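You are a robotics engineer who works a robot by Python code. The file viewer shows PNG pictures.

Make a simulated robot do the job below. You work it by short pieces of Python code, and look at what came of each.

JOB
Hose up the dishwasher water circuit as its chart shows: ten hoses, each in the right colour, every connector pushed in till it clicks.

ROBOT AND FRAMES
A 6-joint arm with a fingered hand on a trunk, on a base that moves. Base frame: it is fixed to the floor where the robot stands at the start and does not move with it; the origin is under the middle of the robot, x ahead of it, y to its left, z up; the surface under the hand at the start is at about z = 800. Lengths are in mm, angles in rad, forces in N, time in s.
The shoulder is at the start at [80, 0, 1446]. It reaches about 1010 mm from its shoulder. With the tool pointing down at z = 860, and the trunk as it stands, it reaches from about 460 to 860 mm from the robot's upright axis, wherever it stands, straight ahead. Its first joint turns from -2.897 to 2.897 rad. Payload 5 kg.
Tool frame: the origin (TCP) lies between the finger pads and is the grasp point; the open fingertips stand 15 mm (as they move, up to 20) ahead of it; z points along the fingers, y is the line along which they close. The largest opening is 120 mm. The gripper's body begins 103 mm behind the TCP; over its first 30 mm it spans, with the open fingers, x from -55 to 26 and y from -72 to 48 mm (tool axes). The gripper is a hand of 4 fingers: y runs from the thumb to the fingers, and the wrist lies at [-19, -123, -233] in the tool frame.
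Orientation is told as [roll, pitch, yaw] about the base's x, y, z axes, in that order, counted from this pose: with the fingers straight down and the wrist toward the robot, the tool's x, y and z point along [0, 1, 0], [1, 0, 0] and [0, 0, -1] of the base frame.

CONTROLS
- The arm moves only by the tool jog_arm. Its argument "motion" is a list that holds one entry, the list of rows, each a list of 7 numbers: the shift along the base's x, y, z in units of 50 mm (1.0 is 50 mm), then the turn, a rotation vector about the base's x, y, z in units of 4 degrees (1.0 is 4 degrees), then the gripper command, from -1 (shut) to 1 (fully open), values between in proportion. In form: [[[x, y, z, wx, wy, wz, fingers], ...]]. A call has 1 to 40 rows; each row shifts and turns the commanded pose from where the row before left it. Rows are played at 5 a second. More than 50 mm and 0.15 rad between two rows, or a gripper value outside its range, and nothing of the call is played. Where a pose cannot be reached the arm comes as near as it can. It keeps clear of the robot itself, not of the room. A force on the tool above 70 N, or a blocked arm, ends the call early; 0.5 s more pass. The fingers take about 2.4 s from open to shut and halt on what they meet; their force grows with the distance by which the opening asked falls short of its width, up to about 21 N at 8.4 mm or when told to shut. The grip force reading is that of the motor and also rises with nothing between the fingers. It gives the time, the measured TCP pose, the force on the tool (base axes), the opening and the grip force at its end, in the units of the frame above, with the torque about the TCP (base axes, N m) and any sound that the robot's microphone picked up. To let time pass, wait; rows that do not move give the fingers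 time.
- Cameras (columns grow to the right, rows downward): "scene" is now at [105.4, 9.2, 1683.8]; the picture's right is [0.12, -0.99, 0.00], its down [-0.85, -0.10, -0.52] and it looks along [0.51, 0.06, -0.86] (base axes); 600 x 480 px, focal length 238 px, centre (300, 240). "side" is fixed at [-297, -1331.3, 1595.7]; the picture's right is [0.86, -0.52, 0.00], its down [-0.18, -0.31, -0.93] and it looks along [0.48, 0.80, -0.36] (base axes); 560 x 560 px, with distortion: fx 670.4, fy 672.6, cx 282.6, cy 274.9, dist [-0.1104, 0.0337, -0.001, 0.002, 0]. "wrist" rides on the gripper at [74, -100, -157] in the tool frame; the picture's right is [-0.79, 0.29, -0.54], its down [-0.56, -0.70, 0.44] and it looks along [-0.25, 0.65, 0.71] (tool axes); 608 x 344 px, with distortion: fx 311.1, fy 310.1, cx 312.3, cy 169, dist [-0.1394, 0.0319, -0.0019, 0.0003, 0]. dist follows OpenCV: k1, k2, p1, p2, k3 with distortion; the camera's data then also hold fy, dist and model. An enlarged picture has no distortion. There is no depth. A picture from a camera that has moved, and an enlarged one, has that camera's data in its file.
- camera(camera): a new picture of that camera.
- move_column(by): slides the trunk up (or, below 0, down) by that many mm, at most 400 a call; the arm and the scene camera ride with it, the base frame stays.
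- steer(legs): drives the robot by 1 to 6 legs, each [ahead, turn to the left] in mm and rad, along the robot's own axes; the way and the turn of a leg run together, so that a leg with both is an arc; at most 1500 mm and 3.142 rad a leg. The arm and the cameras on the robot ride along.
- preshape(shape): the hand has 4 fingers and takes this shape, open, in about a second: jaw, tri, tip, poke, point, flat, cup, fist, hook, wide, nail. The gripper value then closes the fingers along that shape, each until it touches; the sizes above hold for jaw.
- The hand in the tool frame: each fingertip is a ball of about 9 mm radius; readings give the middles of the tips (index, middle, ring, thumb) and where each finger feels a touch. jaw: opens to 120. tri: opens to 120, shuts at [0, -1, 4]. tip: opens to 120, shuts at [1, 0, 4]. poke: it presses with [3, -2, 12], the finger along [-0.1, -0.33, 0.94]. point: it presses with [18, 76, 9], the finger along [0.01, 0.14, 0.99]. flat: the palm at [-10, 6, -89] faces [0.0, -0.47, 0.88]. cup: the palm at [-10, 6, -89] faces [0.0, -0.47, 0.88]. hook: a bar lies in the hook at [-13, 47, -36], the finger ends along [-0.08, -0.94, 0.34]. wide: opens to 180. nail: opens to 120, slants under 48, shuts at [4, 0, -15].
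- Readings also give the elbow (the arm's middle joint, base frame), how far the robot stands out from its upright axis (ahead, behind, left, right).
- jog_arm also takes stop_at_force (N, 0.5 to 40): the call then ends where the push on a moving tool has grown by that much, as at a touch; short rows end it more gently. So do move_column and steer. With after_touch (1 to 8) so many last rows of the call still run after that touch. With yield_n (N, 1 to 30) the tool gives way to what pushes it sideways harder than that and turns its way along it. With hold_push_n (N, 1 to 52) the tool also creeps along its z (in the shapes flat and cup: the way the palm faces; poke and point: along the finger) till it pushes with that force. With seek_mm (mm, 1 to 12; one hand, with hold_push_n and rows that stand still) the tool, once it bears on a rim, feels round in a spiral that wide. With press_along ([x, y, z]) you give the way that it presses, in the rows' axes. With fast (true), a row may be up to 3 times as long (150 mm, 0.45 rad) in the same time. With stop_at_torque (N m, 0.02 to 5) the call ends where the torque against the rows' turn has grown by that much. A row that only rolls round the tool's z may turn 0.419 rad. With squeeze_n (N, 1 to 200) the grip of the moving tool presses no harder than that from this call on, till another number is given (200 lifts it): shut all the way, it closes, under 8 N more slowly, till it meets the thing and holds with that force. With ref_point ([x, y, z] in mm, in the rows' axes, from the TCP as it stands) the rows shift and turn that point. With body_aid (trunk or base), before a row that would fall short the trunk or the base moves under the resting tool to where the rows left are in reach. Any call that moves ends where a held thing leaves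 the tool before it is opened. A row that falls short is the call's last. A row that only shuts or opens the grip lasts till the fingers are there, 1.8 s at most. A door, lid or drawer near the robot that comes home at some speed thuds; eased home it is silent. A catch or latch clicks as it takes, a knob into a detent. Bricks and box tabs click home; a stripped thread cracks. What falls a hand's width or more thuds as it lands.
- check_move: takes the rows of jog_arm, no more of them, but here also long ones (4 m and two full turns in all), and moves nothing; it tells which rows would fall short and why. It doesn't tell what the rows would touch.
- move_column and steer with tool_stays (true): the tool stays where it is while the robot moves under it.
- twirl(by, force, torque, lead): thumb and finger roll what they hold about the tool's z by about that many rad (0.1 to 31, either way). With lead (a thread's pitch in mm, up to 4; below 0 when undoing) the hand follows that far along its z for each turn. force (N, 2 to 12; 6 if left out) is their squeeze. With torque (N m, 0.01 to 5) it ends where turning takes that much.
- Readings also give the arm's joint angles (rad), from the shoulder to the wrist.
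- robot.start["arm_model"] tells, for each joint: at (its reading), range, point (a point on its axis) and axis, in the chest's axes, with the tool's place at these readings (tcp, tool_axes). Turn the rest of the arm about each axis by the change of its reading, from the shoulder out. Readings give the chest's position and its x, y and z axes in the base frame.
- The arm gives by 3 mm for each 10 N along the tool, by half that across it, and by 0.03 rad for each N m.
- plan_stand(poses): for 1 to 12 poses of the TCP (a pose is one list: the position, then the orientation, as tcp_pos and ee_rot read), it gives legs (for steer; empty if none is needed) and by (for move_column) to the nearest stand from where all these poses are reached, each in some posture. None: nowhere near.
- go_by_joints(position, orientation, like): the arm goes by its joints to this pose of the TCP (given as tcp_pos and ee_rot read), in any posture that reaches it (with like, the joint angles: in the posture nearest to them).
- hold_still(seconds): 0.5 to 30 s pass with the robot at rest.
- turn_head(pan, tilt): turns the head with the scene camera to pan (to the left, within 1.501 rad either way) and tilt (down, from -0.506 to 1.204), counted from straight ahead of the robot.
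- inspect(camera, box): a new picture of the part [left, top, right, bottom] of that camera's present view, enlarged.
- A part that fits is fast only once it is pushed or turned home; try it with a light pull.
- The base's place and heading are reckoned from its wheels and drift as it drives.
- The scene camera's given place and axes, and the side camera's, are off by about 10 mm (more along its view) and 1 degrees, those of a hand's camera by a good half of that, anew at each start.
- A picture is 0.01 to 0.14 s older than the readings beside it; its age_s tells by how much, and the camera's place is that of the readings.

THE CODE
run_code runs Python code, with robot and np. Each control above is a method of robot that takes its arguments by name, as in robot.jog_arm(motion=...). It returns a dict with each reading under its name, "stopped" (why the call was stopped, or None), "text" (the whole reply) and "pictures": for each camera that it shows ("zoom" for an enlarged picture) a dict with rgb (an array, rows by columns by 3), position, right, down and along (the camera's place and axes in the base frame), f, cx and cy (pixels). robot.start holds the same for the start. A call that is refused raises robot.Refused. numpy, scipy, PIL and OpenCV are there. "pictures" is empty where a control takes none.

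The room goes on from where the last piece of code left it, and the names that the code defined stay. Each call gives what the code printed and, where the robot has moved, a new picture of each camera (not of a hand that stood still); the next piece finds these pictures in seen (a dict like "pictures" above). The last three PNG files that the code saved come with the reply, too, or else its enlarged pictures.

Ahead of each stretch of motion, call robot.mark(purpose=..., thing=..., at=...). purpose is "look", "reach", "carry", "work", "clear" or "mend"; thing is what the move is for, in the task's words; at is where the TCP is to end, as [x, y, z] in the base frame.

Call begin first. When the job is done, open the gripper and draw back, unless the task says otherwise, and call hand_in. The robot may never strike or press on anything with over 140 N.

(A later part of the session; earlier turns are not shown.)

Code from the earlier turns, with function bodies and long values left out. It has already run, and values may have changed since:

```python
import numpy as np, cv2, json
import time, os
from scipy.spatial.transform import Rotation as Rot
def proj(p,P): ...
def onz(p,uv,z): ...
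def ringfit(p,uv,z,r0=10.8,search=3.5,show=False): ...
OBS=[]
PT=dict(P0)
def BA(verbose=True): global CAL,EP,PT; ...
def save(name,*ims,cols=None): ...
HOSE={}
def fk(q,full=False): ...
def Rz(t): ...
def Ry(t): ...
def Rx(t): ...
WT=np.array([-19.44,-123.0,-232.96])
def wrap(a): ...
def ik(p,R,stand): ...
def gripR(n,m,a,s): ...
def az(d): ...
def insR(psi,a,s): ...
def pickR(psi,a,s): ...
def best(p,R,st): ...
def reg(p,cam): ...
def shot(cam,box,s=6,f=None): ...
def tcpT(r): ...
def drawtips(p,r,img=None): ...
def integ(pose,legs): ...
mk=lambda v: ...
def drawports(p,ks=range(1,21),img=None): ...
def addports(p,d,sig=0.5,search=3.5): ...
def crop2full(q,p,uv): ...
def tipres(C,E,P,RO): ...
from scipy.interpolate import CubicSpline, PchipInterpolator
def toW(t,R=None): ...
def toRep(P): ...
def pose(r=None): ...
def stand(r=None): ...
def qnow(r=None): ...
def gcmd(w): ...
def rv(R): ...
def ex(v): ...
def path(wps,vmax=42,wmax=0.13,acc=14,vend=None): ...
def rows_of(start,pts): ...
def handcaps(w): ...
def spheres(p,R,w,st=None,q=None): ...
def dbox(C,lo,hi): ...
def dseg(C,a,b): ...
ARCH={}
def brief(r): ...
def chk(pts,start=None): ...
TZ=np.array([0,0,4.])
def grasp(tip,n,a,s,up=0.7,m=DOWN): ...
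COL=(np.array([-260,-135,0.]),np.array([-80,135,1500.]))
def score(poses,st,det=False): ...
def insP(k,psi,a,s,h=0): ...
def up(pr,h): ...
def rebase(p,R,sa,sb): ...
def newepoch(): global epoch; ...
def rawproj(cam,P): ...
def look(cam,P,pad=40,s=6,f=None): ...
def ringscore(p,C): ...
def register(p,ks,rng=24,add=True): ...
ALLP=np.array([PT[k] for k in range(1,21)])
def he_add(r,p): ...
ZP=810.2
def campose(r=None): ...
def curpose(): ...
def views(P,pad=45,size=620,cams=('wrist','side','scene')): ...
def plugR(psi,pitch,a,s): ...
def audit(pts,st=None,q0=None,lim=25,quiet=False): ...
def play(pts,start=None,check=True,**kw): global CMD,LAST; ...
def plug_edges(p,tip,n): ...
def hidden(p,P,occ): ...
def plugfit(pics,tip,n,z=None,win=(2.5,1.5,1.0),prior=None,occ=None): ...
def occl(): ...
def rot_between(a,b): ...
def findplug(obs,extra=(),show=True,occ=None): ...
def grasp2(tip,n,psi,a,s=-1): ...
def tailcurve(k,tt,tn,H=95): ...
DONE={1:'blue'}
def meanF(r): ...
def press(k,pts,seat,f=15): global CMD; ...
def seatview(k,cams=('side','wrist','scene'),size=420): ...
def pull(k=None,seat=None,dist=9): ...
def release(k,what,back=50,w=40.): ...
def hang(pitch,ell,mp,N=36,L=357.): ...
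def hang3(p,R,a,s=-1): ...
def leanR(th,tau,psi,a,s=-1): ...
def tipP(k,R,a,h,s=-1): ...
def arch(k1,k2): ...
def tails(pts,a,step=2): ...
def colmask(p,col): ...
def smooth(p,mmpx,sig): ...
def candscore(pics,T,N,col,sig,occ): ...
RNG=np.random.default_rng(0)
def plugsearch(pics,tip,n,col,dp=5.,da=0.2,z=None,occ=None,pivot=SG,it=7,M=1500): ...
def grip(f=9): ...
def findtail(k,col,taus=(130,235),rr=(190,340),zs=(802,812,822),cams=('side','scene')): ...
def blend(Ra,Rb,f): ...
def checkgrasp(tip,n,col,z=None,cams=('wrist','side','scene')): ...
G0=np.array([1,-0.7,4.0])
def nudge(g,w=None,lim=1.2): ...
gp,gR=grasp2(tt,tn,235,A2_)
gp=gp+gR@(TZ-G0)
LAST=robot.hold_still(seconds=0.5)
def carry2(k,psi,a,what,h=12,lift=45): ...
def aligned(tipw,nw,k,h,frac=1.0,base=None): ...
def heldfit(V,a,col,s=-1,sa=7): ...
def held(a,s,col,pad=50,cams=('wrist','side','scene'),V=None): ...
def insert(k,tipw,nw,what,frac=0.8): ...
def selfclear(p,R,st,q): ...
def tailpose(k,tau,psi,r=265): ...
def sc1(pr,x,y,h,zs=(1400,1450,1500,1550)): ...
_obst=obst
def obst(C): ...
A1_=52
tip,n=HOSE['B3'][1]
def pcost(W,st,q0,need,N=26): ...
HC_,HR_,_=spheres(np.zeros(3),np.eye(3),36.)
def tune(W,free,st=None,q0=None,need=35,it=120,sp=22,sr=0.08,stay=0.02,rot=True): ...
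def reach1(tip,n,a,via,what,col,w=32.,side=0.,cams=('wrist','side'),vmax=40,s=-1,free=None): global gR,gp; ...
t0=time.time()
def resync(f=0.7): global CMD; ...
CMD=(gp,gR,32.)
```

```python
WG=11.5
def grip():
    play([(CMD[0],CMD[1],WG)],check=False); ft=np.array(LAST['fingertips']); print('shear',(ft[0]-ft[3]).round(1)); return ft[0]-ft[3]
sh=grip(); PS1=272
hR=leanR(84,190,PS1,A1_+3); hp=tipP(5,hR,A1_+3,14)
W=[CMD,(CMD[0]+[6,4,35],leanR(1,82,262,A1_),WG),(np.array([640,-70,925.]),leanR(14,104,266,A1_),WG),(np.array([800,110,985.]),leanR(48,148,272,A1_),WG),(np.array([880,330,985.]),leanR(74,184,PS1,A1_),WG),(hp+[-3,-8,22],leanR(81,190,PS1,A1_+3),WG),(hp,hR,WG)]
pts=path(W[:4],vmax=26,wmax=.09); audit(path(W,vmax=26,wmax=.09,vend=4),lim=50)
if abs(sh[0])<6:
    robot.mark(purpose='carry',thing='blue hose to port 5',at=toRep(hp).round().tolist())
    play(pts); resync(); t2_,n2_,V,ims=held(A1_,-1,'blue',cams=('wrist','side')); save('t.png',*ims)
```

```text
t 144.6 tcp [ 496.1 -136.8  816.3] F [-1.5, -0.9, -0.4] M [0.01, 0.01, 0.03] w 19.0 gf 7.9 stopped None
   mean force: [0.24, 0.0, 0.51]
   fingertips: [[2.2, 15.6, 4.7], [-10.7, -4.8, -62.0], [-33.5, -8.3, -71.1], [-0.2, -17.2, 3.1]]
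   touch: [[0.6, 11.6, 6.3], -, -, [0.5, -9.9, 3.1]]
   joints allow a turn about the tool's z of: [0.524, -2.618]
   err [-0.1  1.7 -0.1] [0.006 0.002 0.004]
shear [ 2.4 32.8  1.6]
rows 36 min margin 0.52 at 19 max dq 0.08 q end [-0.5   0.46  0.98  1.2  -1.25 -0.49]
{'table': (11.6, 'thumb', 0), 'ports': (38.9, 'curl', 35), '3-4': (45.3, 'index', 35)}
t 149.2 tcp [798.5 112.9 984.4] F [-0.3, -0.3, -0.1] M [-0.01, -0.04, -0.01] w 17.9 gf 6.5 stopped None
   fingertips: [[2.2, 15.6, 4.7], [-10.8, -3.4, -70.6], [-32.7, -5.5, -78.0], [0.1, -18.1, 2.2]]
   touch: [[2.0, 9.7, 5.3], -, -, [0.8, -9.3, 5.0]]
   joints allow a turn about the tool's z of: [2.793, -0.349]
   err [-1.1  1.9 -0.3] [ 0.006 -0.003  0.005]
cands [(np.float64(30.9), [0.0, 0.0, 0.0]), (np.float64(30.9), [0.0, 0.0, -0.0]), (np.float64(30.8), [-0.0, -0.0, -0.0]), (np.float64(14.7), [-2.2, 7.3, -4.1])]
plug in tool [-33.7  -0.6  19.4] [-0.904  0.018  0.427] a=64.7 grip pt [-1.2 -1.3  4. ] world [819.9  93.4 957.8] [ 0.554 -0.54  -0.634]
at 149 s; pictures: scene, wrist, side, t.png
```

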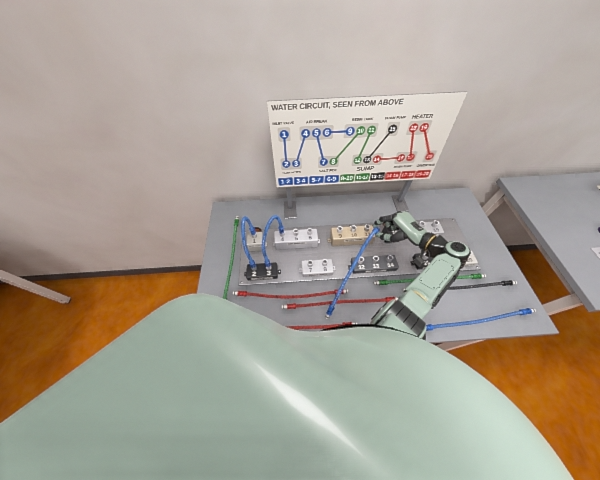

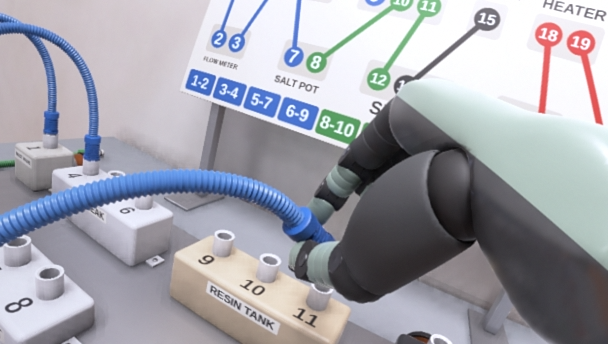

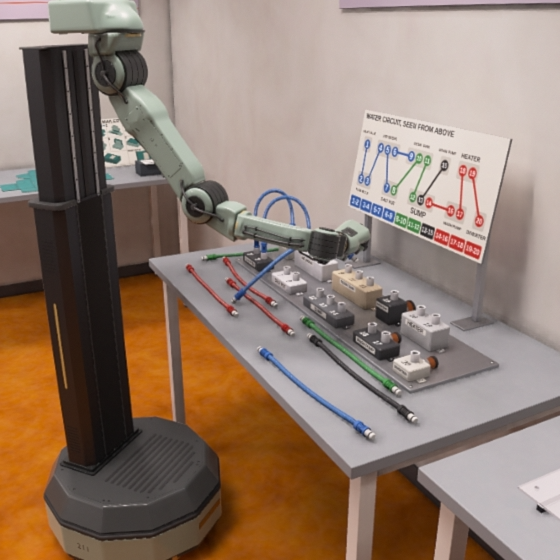

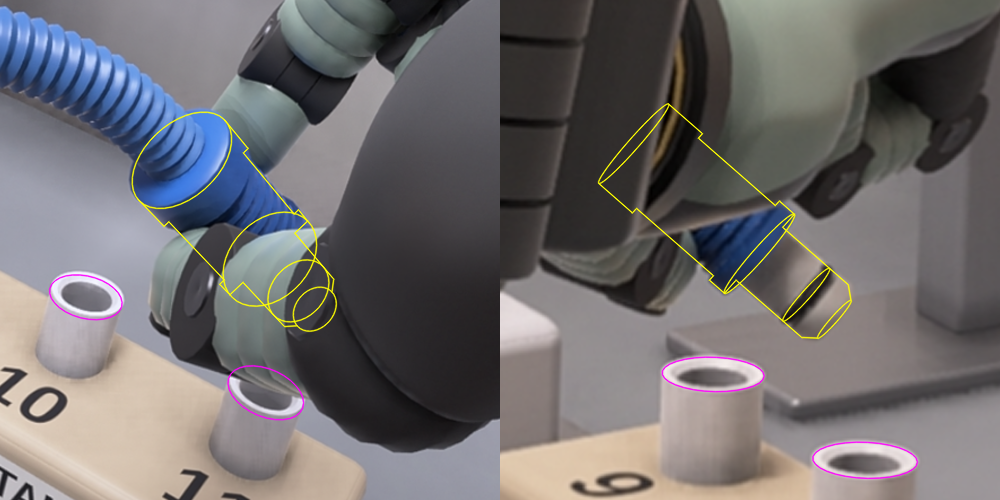

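```python
WG=8.4; A1_=63
hR=leanR(84,188,PS1,A1_); hp=tipP(5,hR,A1_,14)
W=[(CMD[0],CMD[1],WG),(np.array([878,320,985.]),leanR(72,182,PS1,A1_),WG),(hp+[-3,-8,22],leanR(81,188,PS1,A1_),WG),(hp,hR,WG)]
pts=path(W,vmax=24,wmax=.09,vend=4); audit(pts,lim=50)
play(pts+[pts[-1]]); resync(); t2_,n2_,V,ims=held(A1_,-1,'blue'); print(t2_-PT[5]); save('t.png',*ims)
```

```text
rows 18 min margin 0.33 at 7 max dq 0.06 q end [-0.48  0.53  0.77  1.34 -1.29 -0.58]
{'ports': (31.0, 'curl', 17), '3-4': (45.1, 'index', 17)}
t 153.4 tcp [901.7 409.7 944.5] F [0.4, -0.4, -0.8] M [0.0, 0.0, 0.01] w 17.6 gf 10.0 stopped None
   fingertips: [[2.1, 15.9, 4.2], [-10.8, -3.4, -70.6], [-32.7, -5.5, -78.0], [1.3, -16.5, 3.0]]
   touch: [[2.7, 10.0, 5.0], -, -, [2.2, -10.8, 4.0]]
   joints allow a turn about the tool's z of: [2.094, -0.175]
   err [ 2.1  0.3 -0.5] [-0.001 -0.002  0.004]
cands [(np.float64(38.7), [0.0, 0.0, 0.0]), (np.float64(37.3), [0.8, 0.3, -0.4]), (np.float64(32.1), [-6.2, -7.0, 1.4]), (np.float64(31.0), [-5.5, -6.0, -0.1])]
plug in tool [-31.9   1.1  21.7] [-0.886  0.05   0.46 ] a=62.6 grip pt [-0.  -0.7  5.1] world [906.6 414.3 906.2] [ 0.155  0.024 -0.988]
[ 3.24358566  1.53901143 13.13503256]
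at 153 s; pictures: scene, wrist, side, t.png
```

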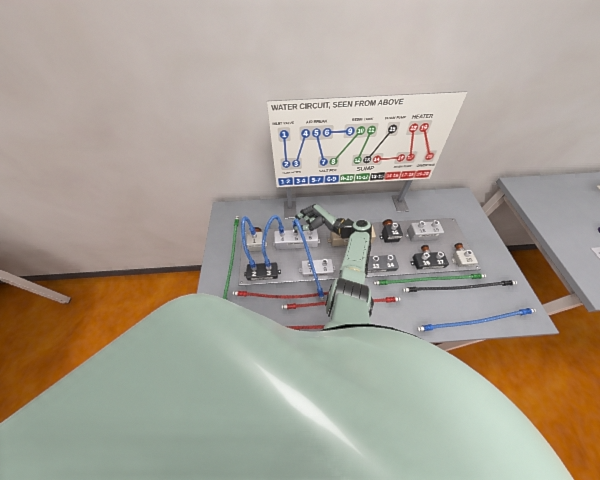

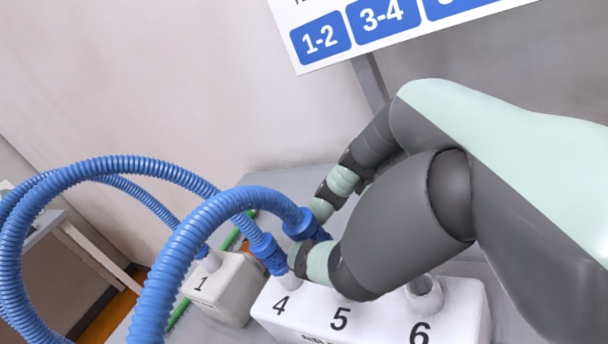

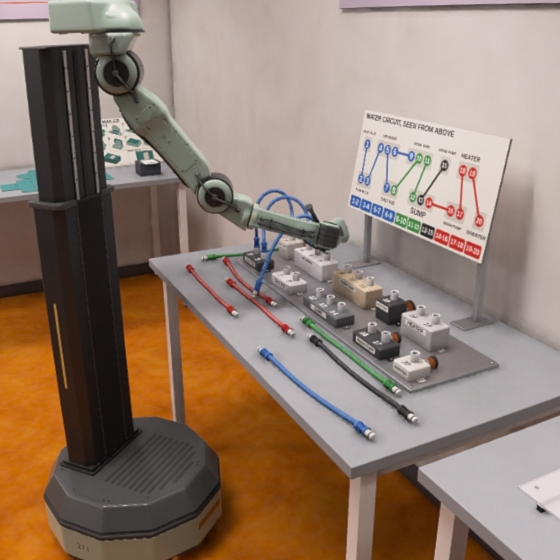

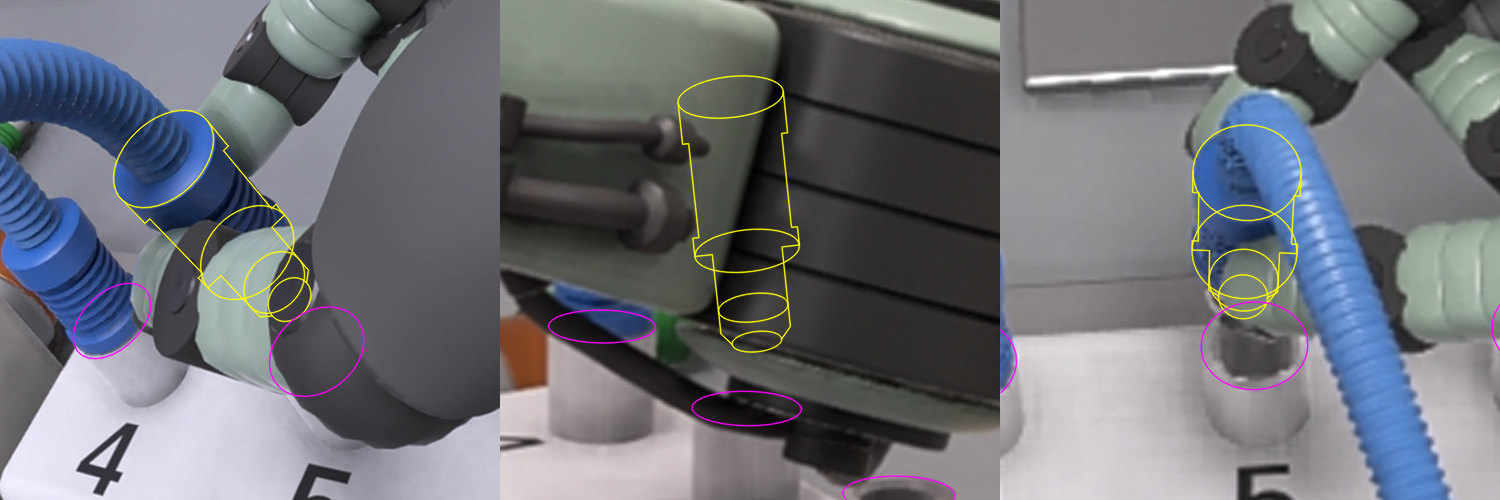

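```python
def insert(k,tipw,nw,what,frac=0.8,da=0.):
    h0=tipw[2]-PT[k][2]; B0=CMD; h1=min(h0,max(h0*.5,4))
    def A(h,w=None):
        p,R,w0=aligned(tipw,nw,k,h,frac,base=B0); f=np.clip((-7-h)/10,0,1); R2=R@Ry(-np.radians(da)*f)
        return p+R@G0-R2@G0,R2,(w0 if w is None else w)
    pts=path([CMD,A(h1)],vmax=6,wmax=.06,acc=6)+[A(h) for h in (3,0,-3,-6,-9) if h<h1]
    m,wo,_=audit(pts+[A(-26)],lim=12)
    robot.mark(purpose='work',thing='%s connector into port %d'%(what,k),at=toRep(A(-20)[0]).round().tolist())
    play(pts,stop_at_force=7)
    if LAST['stopped']: print('stopped before the nose was in'); return False
    return press(k,[A(h,0.) for h in np.arange(-11,-37.1,-2)],None)
ok=insert(5,t2_+[-.5,-.2,0],n2_,'blue hose',frac=0.7,da=7); print(ok)
save('t.png',*seatview(5,('wrist','scene')))
```

```text
rows 9 min margin 0.31 at 6 max dq 0.08 q end [-0.51  0.54  0.76  1.16 -1.22 -0.52]
{'ports': (-0.2, 'curl', 8)}
t 155.5 tcp [902.3 407.5 923.7] F [0.5, -0.8, 3.0] M [0.03, -0.05, 0.04] w 16.1 gf 16.1 stopped None
   fingertips: [[1.6, 15.8, 5.2], [-10.8, -3.4, -70.6], [-32.7, -5.5, -78.0], [1.3, -16.5, 3.0]]
   touch: [[1.7, 9.5, 5.0], -, -, [2.3, -9.8, 4.0]]
   joints allow a turn about the tool's z of: [1.745, -0.175]
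   err [-0.5 -1.1  1.7] [ 0.001 -0.002  0.001]
t 158.6 tcp [904.6 407.8 911.1] F [0.2, -0.7, 1.8] M [0.03, 0.01, -0.02] w 15.8 gf 20.7 stopped stopped in row 13: the force on the tool changed by as much as was asked; the commanded pose now lies on the row's line, as far along as the tool got
   fingertips: [[1.4, 14.5, 3.8], [-10.8, -3.4, -70.6], [-32.7, -5.5, -78.0], [3.0, -15.8, 2.9]]
   touch: [[2.4, 10.3, 5.4], -, -, [4.2, -9.3, 3.8]]
   joints allow a turn about the tool's z of: [1.92, -0.175]
   heard: snap
   stopped in row 13: the force on the tool changed by as much as was asked; the commanded pose now lies on the row's line, as far along as the tool got
t 160.0 tcp [903.6 407.1 911.5] F [-2.4, -0.5, -3.3] M [-0.04, 0.03, 0.01] w 14.1 gf 20.7 stopped stopped in row 4: the force on the tool changed by as much as was asked; the commanded pose now lies on the row's line, as far along as the tool got
   fingertips: [[1.9, 15.6, 4.7], [-10.8, -3.4, -70.6], [-32.7, -5.5, -78.0], [1.9, -16.9, 2.9]]
   touch: [[1.6, 10.0, 5.3], -, -, [2.5, -10.2, 4.5]]
   joints allow a turn about the tool's z of: [1.92, -0.175]
   stopped in row 4: the force on the tool changed by as much as was asked; the commanded pose now lies on the row's line, as far along as the tool got
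pull holds rise 0.9
True
at 160 s; pictures: scene, wrist, side, t.png
```

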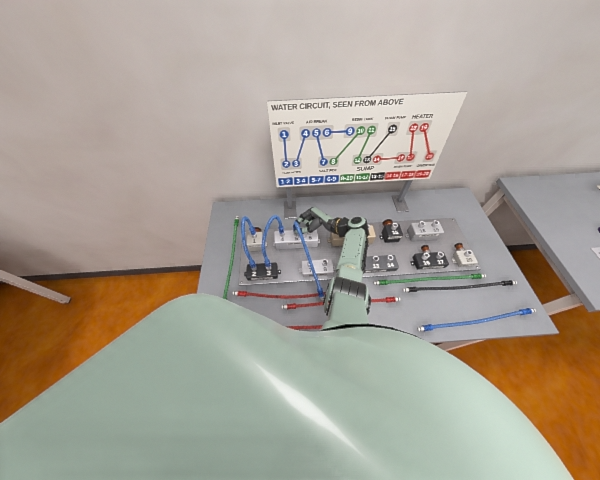

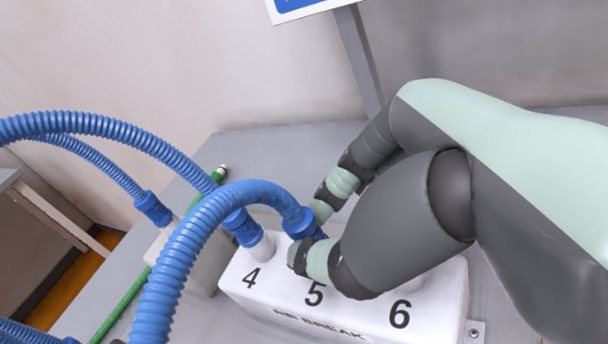

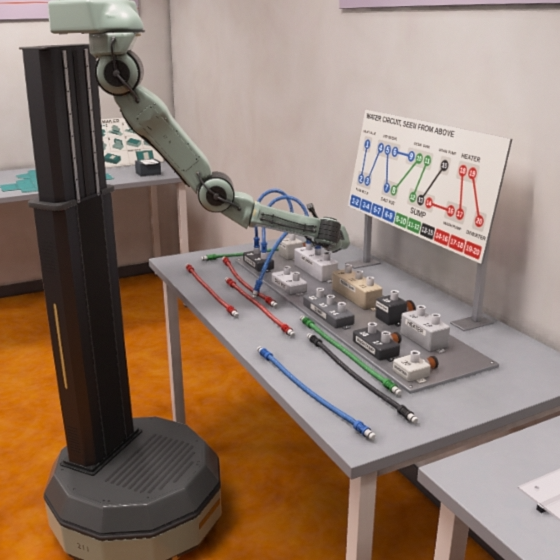

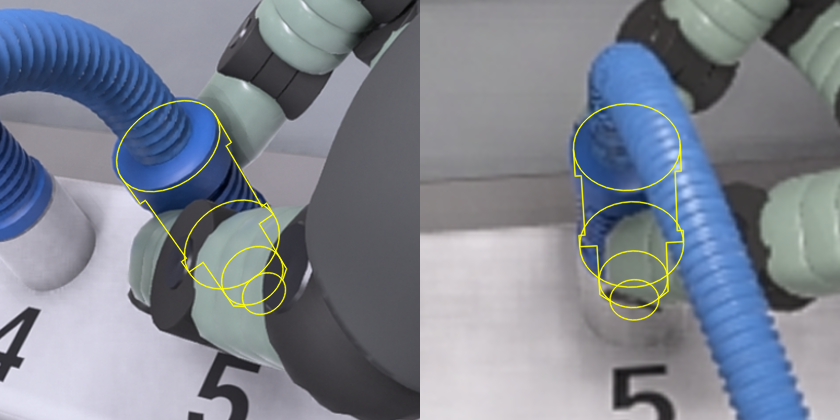

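```python
DONE[5]='blue'; w1=release(5,'blue hose')
tt,tn,V,ims=findtail(5,'blue',taus=(180,225)); save('t.png',*ims)
SG=36.
for psi in (225,240,255):
    g=grasp2(tt,tn,psi,50); print(psi,end=' '); audit([(*g,40.)],lim=45)
for psi in (215,230,245):
    print('ins',psi,end=' '); audit([(*insP(7,psi,50,-1,-5),20.)],lim=45)
```

```text
t 161.7 tcp [905.7 407.4 912.6] F [0.1, -0.4, -0.2] M [0.03, -0.01, 0.0] w 38.6 gf 0.0 stopped None
   mean force: [-0.86, -0.19, -1.14]
   fingertips: [[-0.1, 29.3, 4.7], [-10.6, -3.1, -57.0], [-32.8, -7.4, -65.6], [0.1, -30.1, 3.7]]
   joints allow a turn about the tool's z of: [1.92, -0.175]
   err [1.9 0.1 1.1] [-0.    -0.002  0.001]
scores [71, 44, 39] tip [621.8 345.7 802.3] az 197 pitch 58 tau 193 r 289
225 rows 1 min margin 0.60 at 0 max dq 1.20 q end [-0.52 -0.3   1.96  0.11 -1.15  0.57]
{'table': (17.1, 'index', 0), 'board': (36.9, 'index', 0), 'blk7': (38.2, 'index', 0), 'column': (31.9, 'upper', 0)}
240 rows 1 min margin 0.66 at 0 max dq 1.11 q end [-0.38 -0.19  1.87  0.35 -1.35  0.23]
{'table': (13.8, 'index', 0), 'board': (32.2, 'index', 0), 'blk7': (24.9, 'index', 0)}
255 rows 1 min margin 0.47 at 0 max dq 0.95 q end [-0.31 -0.06  1.71  0.49 -1.54  0.01]
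{'table': (11.3, 'index', 0), 'board': (25.6, 'index', 0), 'blk7': (13.2, 'index', 0), 'ports': (42.4, 'index', 0)}
ins 215 rows 1 min margin 0.78 at 0 max dq 1.33 q end [-0.65 -0.28  1.78  0.25 -0.48  0.81]
{'blk7': (23.5, 'thumb', 0), 'ports': (4.1, 'thumb', 0), 'column': (43.4, 'upper', 0)}
ins 230 rows 1 min margin 0.85 at 0 max dq 0.96 q end [-0.47 -0.21  1.72  0.79 -0.73  0.14]
{'blk7': (23.5, 'thumb', 0), 'ports': (4.1, 'thumb', 0)}
ins 245 rows 1 min margin 0.96 at 0 max dq 0.84 q end [-0.36 -0.09  1.6   0.96 -1.02 -0.16]
{'blk7': (23.5, 'thumb', 0), 'ports': (4.1, 'thumb', 0)}
at 162 s; pictures: scene, wrist, side, t.png
```

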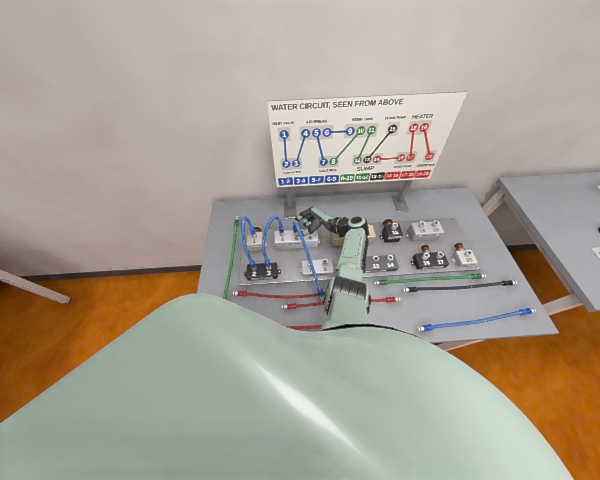

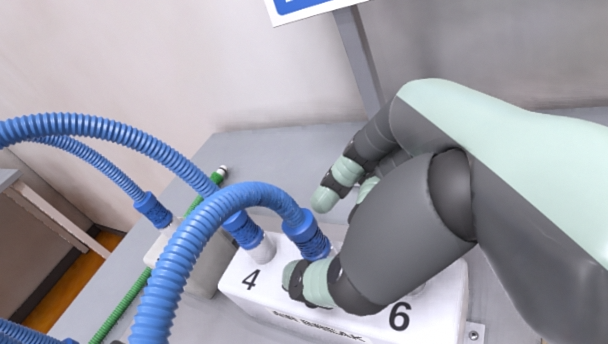

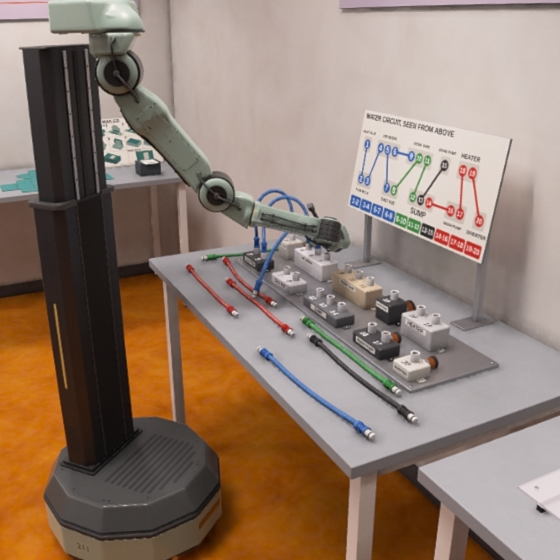

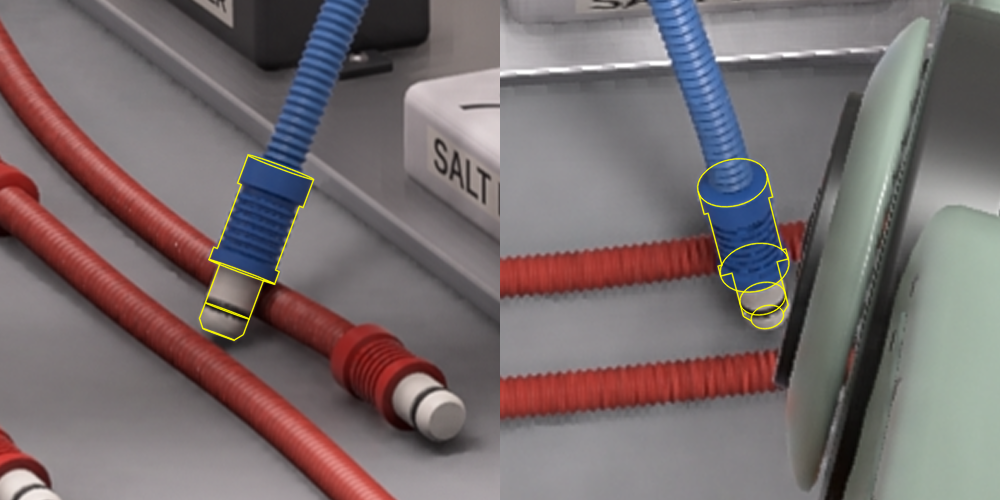

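```python
def reach2(k,tt,tn,psi,a,col,what,w=38.,via=None):
    global gp,gR
    gp,gR=grasp2(tt,tn,psi,a); gp=gp+gR@(TZ-G0); ARCH['cur']=tailcurve(k,tt,tn)
    w1=(CMD[0]-CMD[1][:,2]*38+[0,0,16],CMD[1],40.); pre=(gp-gR[:,2]*45,gR,w)
    mid=(w1[0]+pre[0])/2+az(psi+25)*45; mid[2]=950
    W=tune([CMD,w1,(mid if via is None else np.array(via,float),blend(CMD[1],gR,.55),40.),pre,(gp,gR,w)],[2],need=30,it=60)
    pts=path(W,vmax=36,vend=3.5); audit(pts,lim=40)
    robot.mark(purpose='reach',thing='free end of the %s from port %d'%(what,k),at=toRep(gp).round().tolist())
    play(pts); resync(); return checkgrasp(tt,tn,col)
A2_=49; SG=37.; WG=11.5
t_,n_,g=reach2(5,tt,tn,240,A2_,'blue','blue hose')
```

```text
tune 10 -> 10 [[0.0, 0.0, 0.0]]
rows 18 min margin 0.42 at 8 max dq 0.20 q end [-0.39 -0.19  1.87  0.33 -1.35  0.24]
{'table': (14.4, 'index', 17), 'board': (32.7, 'index', 17), 'blk4': (32.5, 'curl', 0), 'blk7': (24.7, 'index', 17), 'ports': (12.0, 'curl', 0), 'cur': (12.6, 'thumb', 0)}
t 165.6 tcp [642.1 348.9 837.2] F [0.1, -1.1, -1.0] M [-0.01, 0.02, 0.0] w 37.2 gf 0.0 stopped None
   fingertips: [[-0.1, 27.8, 4.3], [-10.8, -4.9, -56.5], [-32.8, -7.4, -65.6], [-0.1, -28.6, 4.4]]
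   joints allow a turn about the tool's z of: [1.222, -2.094]
   err [1.6 0.8 1.3] [-0.002 -0.001  0.001]
moved [ 1.   2.4 -0.8] [-0.  0.  0.] grip point in tool [ 1.  -1.1  6.8]
at 166 s; pictures: scene, wrist, side, t.png
```

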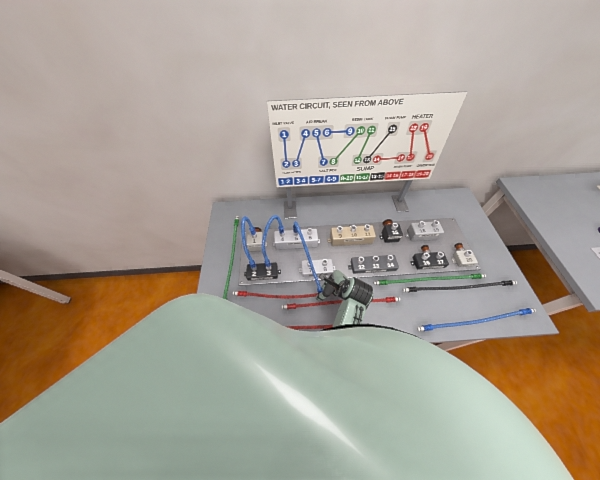

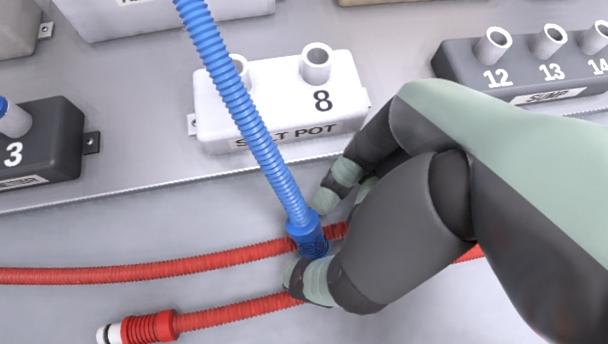

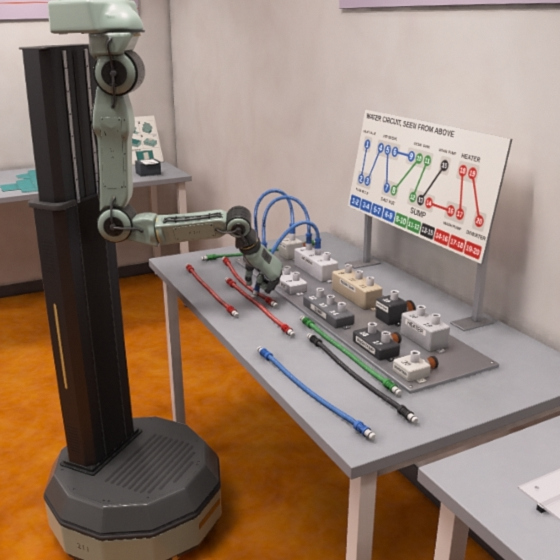

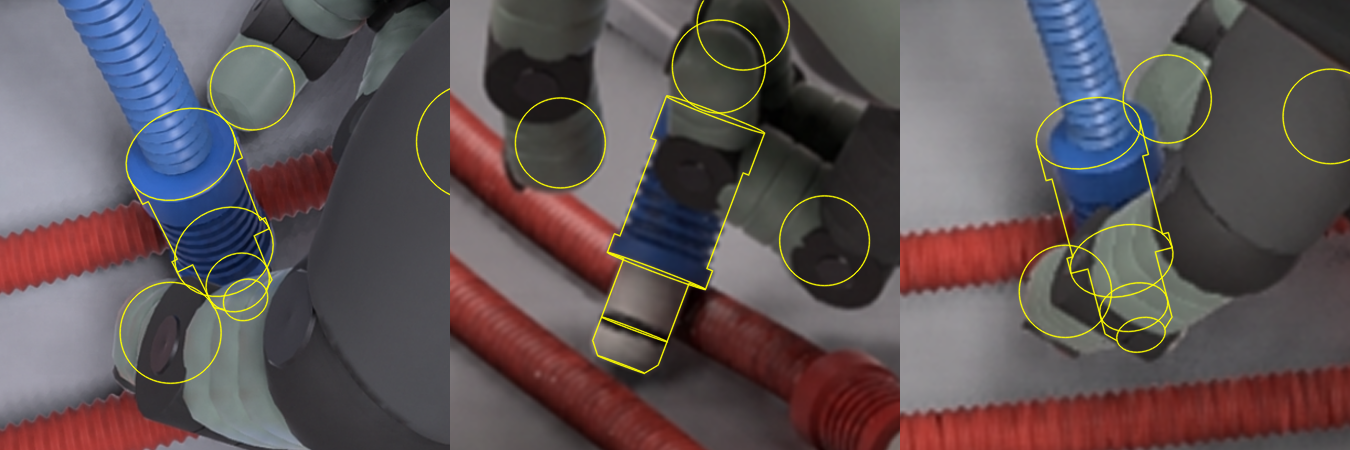

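```python
def portcheck(p,ks,add=False,sig=0.8):
    out=[]
    for k in ks:
        uv=proj(p,PT[k])[0]; H,Wd=p['rgb'].shape[:2]
        if not(20<uv[0]<Wd-20 and 20<uv[1]<H-20): continue
        u,r=ringfit(p,uv,PT[k][2],search=4.2); C=onz(p,u,PT[k][2])
        if abs(r-11.05)<0.4 and ringscore(p,C)[0]>0.5:
            out.append((k,(C-PT[k])[:2].round(1).tolist()))
            if add: OBS.append((p,k,u,sig))
    print(p['cam'],out)
Wa=shot('wrist',[180,10,608,110],s=3,f=900.); portcheck(Wa,range(7,15),True)
Sa=look('scene',ALLP[5:],40); portcheck(Sa,range(6,21),True,0.5)
Sd=look('side',ALLP[9:],40); portcheck(Sd,range(9,21))
res=BA(); print(Wa['extra'].round(4),Sa['extra'].round(4)); print(PT[7],PT[20])
portcheck(Wa,range(7,15)); t_,n_,g=checkgrasp(tt,tn,'blue')
```

```text
wrist [(8, [1.1, 2.3]), (12, [1.1, 2.9]), (13, [1.1, 3.2])]
scene [(6, [0.1, -0.2]), (8, [0.1, -0.1]), (9, [0.0, -0.1]), (10, [0.1, -0.2]), (11, [0.1, -0.2]), (12, [0.1, -0.1]), (13, [0.1, -0.2]), (14, [0.1, -0.2]), (15, [0.1, -0.3]), (16, [0.2, -0.2]), (17, [0.2, -0.1]), (18, [0.2, -0.2]), (19, [0.2, -0.2]), (20, [0.2, -0.3])]
side [(9, [0.1, 0.3]), (10, [0.1, 0.3]), (11, [0.1, 0.4]), (12, [0.2, 0.3]), (13, [0.2, 0.3]), (14, [0.2, 0.3]), (15, [0.1, 0.1]), (16, [0.1, 0.0]), (17, [0.1, 0.0]), (18, [0.1, 0.1]), (19, [0.0, 0.0]), (20, [0.0, 0.0])]
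cost 11.477827002671933
side [0.3  0.31 0.15] [2.4 0.4 7.4]
scene [-0.03 -0.89 -0.02] [  2.5  -0.3 -12.6]
wrist [0.14 0.1  0.77] [ 0.1  0.  -3. ]
{0: array([0., 0., 0.]), 1: array([  9.0563, -10.5693,  -0.0106]), 2: array([ 9.05890e+00, -1.11335e+01, -1.70000e-03])}
[-7.000e-04  2.000e-04 -3.000e-04 -3.437e-01 -4.697e-01  1.734e-01] [ 0.0003 -0.0002  0.0002  0.0709  0.1256  0.0357]
[760.32903157 373.74955619 865.87712776] [ 709.68472809 -284.56438245  865.89032203]
wrist [(8, [0.1, 0.0]), (12, [-0.0, 0.0]), (13, [-0.0, 0.1])]
moved [0.6 1.  0.4] [-0.    0.01 -0.  ] grip point in tool [ 0.8 -0.9  5. ]
at 166 s; pictures: t.png
```

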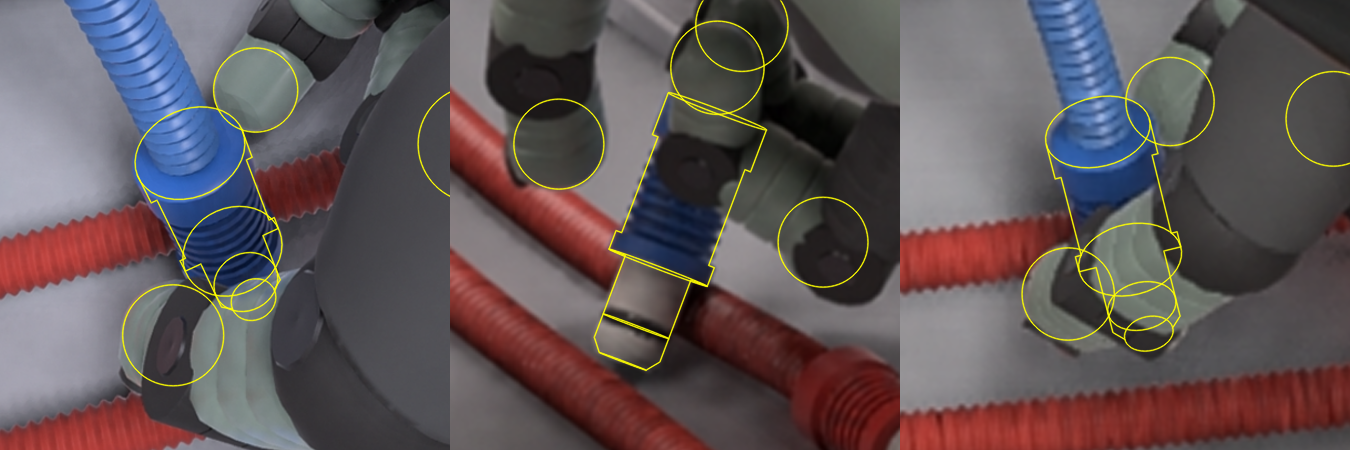

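```python
ZP=810.8; ZT=ZP-10.5
nudge(g,34.,lim=1.5); sh=grip()
if abs(sh[0])<6:
    carry2(7,234,A2_,'blue hose',lift=50)
    t2_,n2_,V,ims=held(A2_,-1,'blue'); print(t2_-PT[7]); save('t.png',*ims)
```

```text
t 167.1 tcp [641.5 348.4 837.5] F [-0.4, -1.3, -0.2] M [0.01, 0.01, -0.04] w 16.7 gf 14.1 stopped None
   mean force: [-0.2, 0.14, -0.11]
   fingertips: [[1.8, 15.0, 4.7], [-10.8, -4.1, -63.4], [-32.6, -8.1, -72.4], [0.3, -16.4, 3.7]]
   touch: [[0.9, 9.8, 4.1], -, -, [1.0, -10.8, 3.6]]
   joints allow a turn about the tool's z of: [1.222, -2.094]
   err [-0.1 -0.2  0.4] [-0.001 -0.001 -0.   ]
shear [ 1.5 31.4  1. ]
rows 12 min margin 0.54 at 4 max dq 0.11 q end [-0.44 -0.19  1.82  0.75 -0.89  0.17]
{'table': (27.0, 'index', 0)}
t 170.0 tcp [757.7 371.1 917.9] F [-1.4, 0.5, -0.6] M [0.0, 0.0, 0.01] w 15.9 gf 11.1 stopped None
   fingertips: [[1.6, 14.6, 5.2], [-10.5, -2.5, -68.8], [-34.3, -5.3, -77.7], [0.3, -16.4, 3.7]]
   touch: [[2.3, 8.2, 5.1], -, -, [1.5, -9.9, 5.1]]
   joints allow a turn about the tool's z of: [1.92, -2.443]
   err [-0.6 -0.9  0.3] [ 0.002 -0.004 -0.   ]
cands [(np.float64(44.5), [0.0, 0.0, 0.0]), (np.float64(44.0), [0.6, 0.3, -0.1]), (np.float64(42.8), [-1.2, -1.5, 0.7]), (np.float64(42.7), [-0.2, 1.4, 0.1])]
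plug in tool [-26.    0.4  28.6] [-0.785 -0.017  0.62 ] a=51.7 grip pt [3.1 1.  5.6] world [761.1 373.9 879.5] [-0.037 -0.026 -0.999]
[ 0.75758658  0.1917182  13.59610159]
at 170 s; pictures: scene, wrist, side, t.png
```

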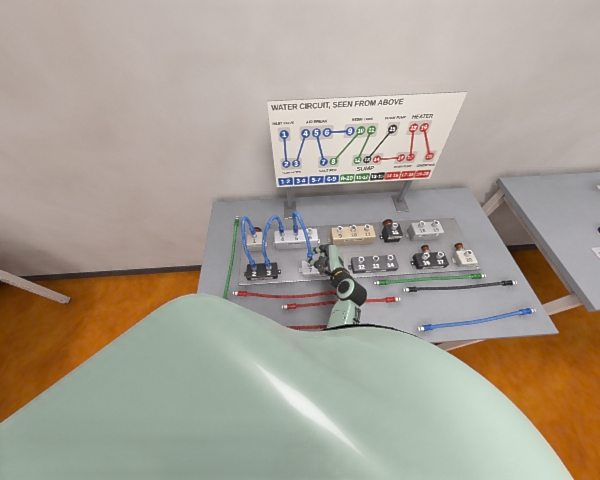

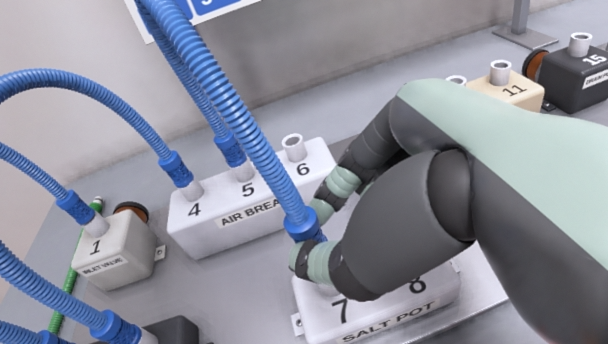

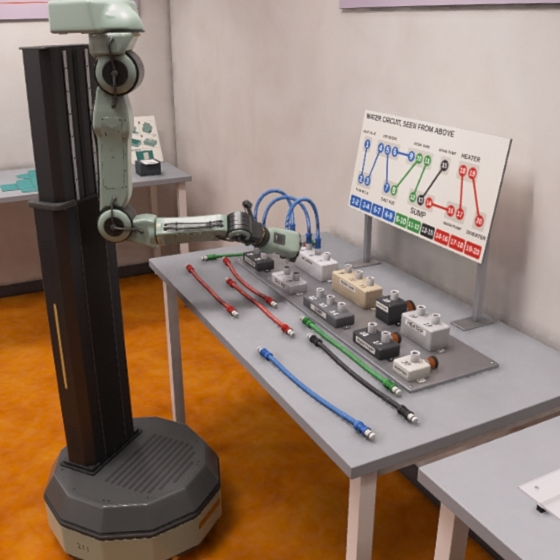

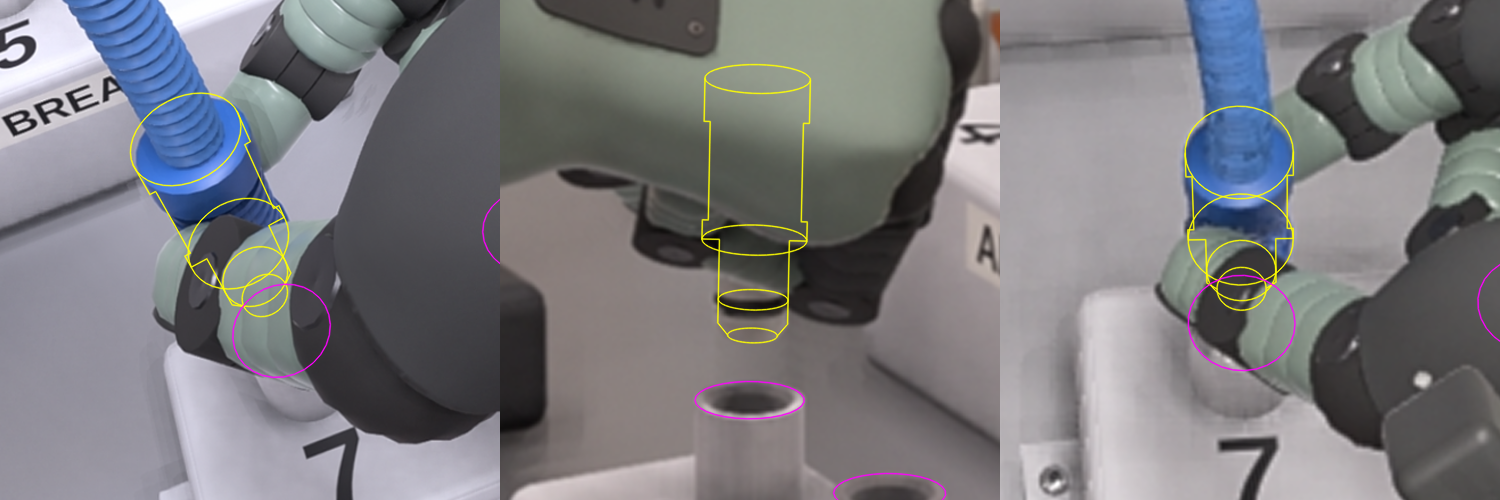

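```python
ok=insert(7,t2_,n2_,'blue hose')
print(ok)
```

```text
rows 8 min margin 0.76 at 0 max dq 0.06 q end [-0.42 -0.18  1.68  0.9  -0.8  -0.01]
{'ports': (2.4, 'curl', 7)}
t 171.9 tcp [756.6 369.  896.2] F [-0.3, -0.3, 4.4] M [-0.03, -0.06, -0.01] w 16.0 gf 11.3 stopped None
   fingertips: [[2.3, 14.2, 4.9], [-10.5, -2.5, -68.8], [-34.3, -5.3, -77.7], [1.2, -17.1, 3.0]]
   touch: [[1.7, 8.5, 5.5], -, -, [1.6, -10.3, 4.7]]
   joints allow a turn about the tool's z of: [2.094, -2.618]
   err [ 1.  -0.4  1.4] [-0.001 -0.003  0.   ]
t 175.1 tcp [756.5 368.8 880.8] F [-1.6, -1.8, 3.1] M [0.01, 0.02, -0.01] w 13.9 gf 20.9 stopped stopped in row 13: the force on the tool changed by as much as was asked; the commanded pose now lies on the row's line, as far along as the tool got
   fingertips: [[3.1, 14.8, 5.3], [-10.5, -2.5, -68.8], [-34.3, -5.3, -77.7], [2.1, -15.7, 2.4]]
   touch: [[3.4, 9.9, 5.2], -, -, [2.9, -10.1, 4.7]]
   joints allow a turn about the tool's z of: [2.269, -2.793]
   heard: snap
   stopped in row 13: the force on the tool changed by as much as was asked; the commanded pose now lies on the row's line, as far along as the tool got
t 176.7 tcp [756.  369.1 883.7] F [-1.5, -1.1, -4.3] M [-0.01, 0.04, 0.02] w 13.4 gf 20.8 stopped stopped in row 6: the force on the tool changed by as much as was asked; the commanded pose now lies on the row's line, as far along as the tool got
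   fingertips: [[3.0, 15.5, 4.7], [-10.5, -2.5, -68.8], [-34.3, -5.3, -77.7], [1.1, -15.5, 3.3]]
   touch: [[2.7, 10.0, 4.7], -, -, [2.5, -8.9, 5.7]]
   joints allow a turn about the tool's z of: [2.269, -2.793]
   stopped in row 6: the force on the tool changed by as much as was asked; the commanded pose now lies on the row's line, as far along as the tool got
pull holds rise 2.4
True
at 177 s; pictures: scene, wrist, side
```

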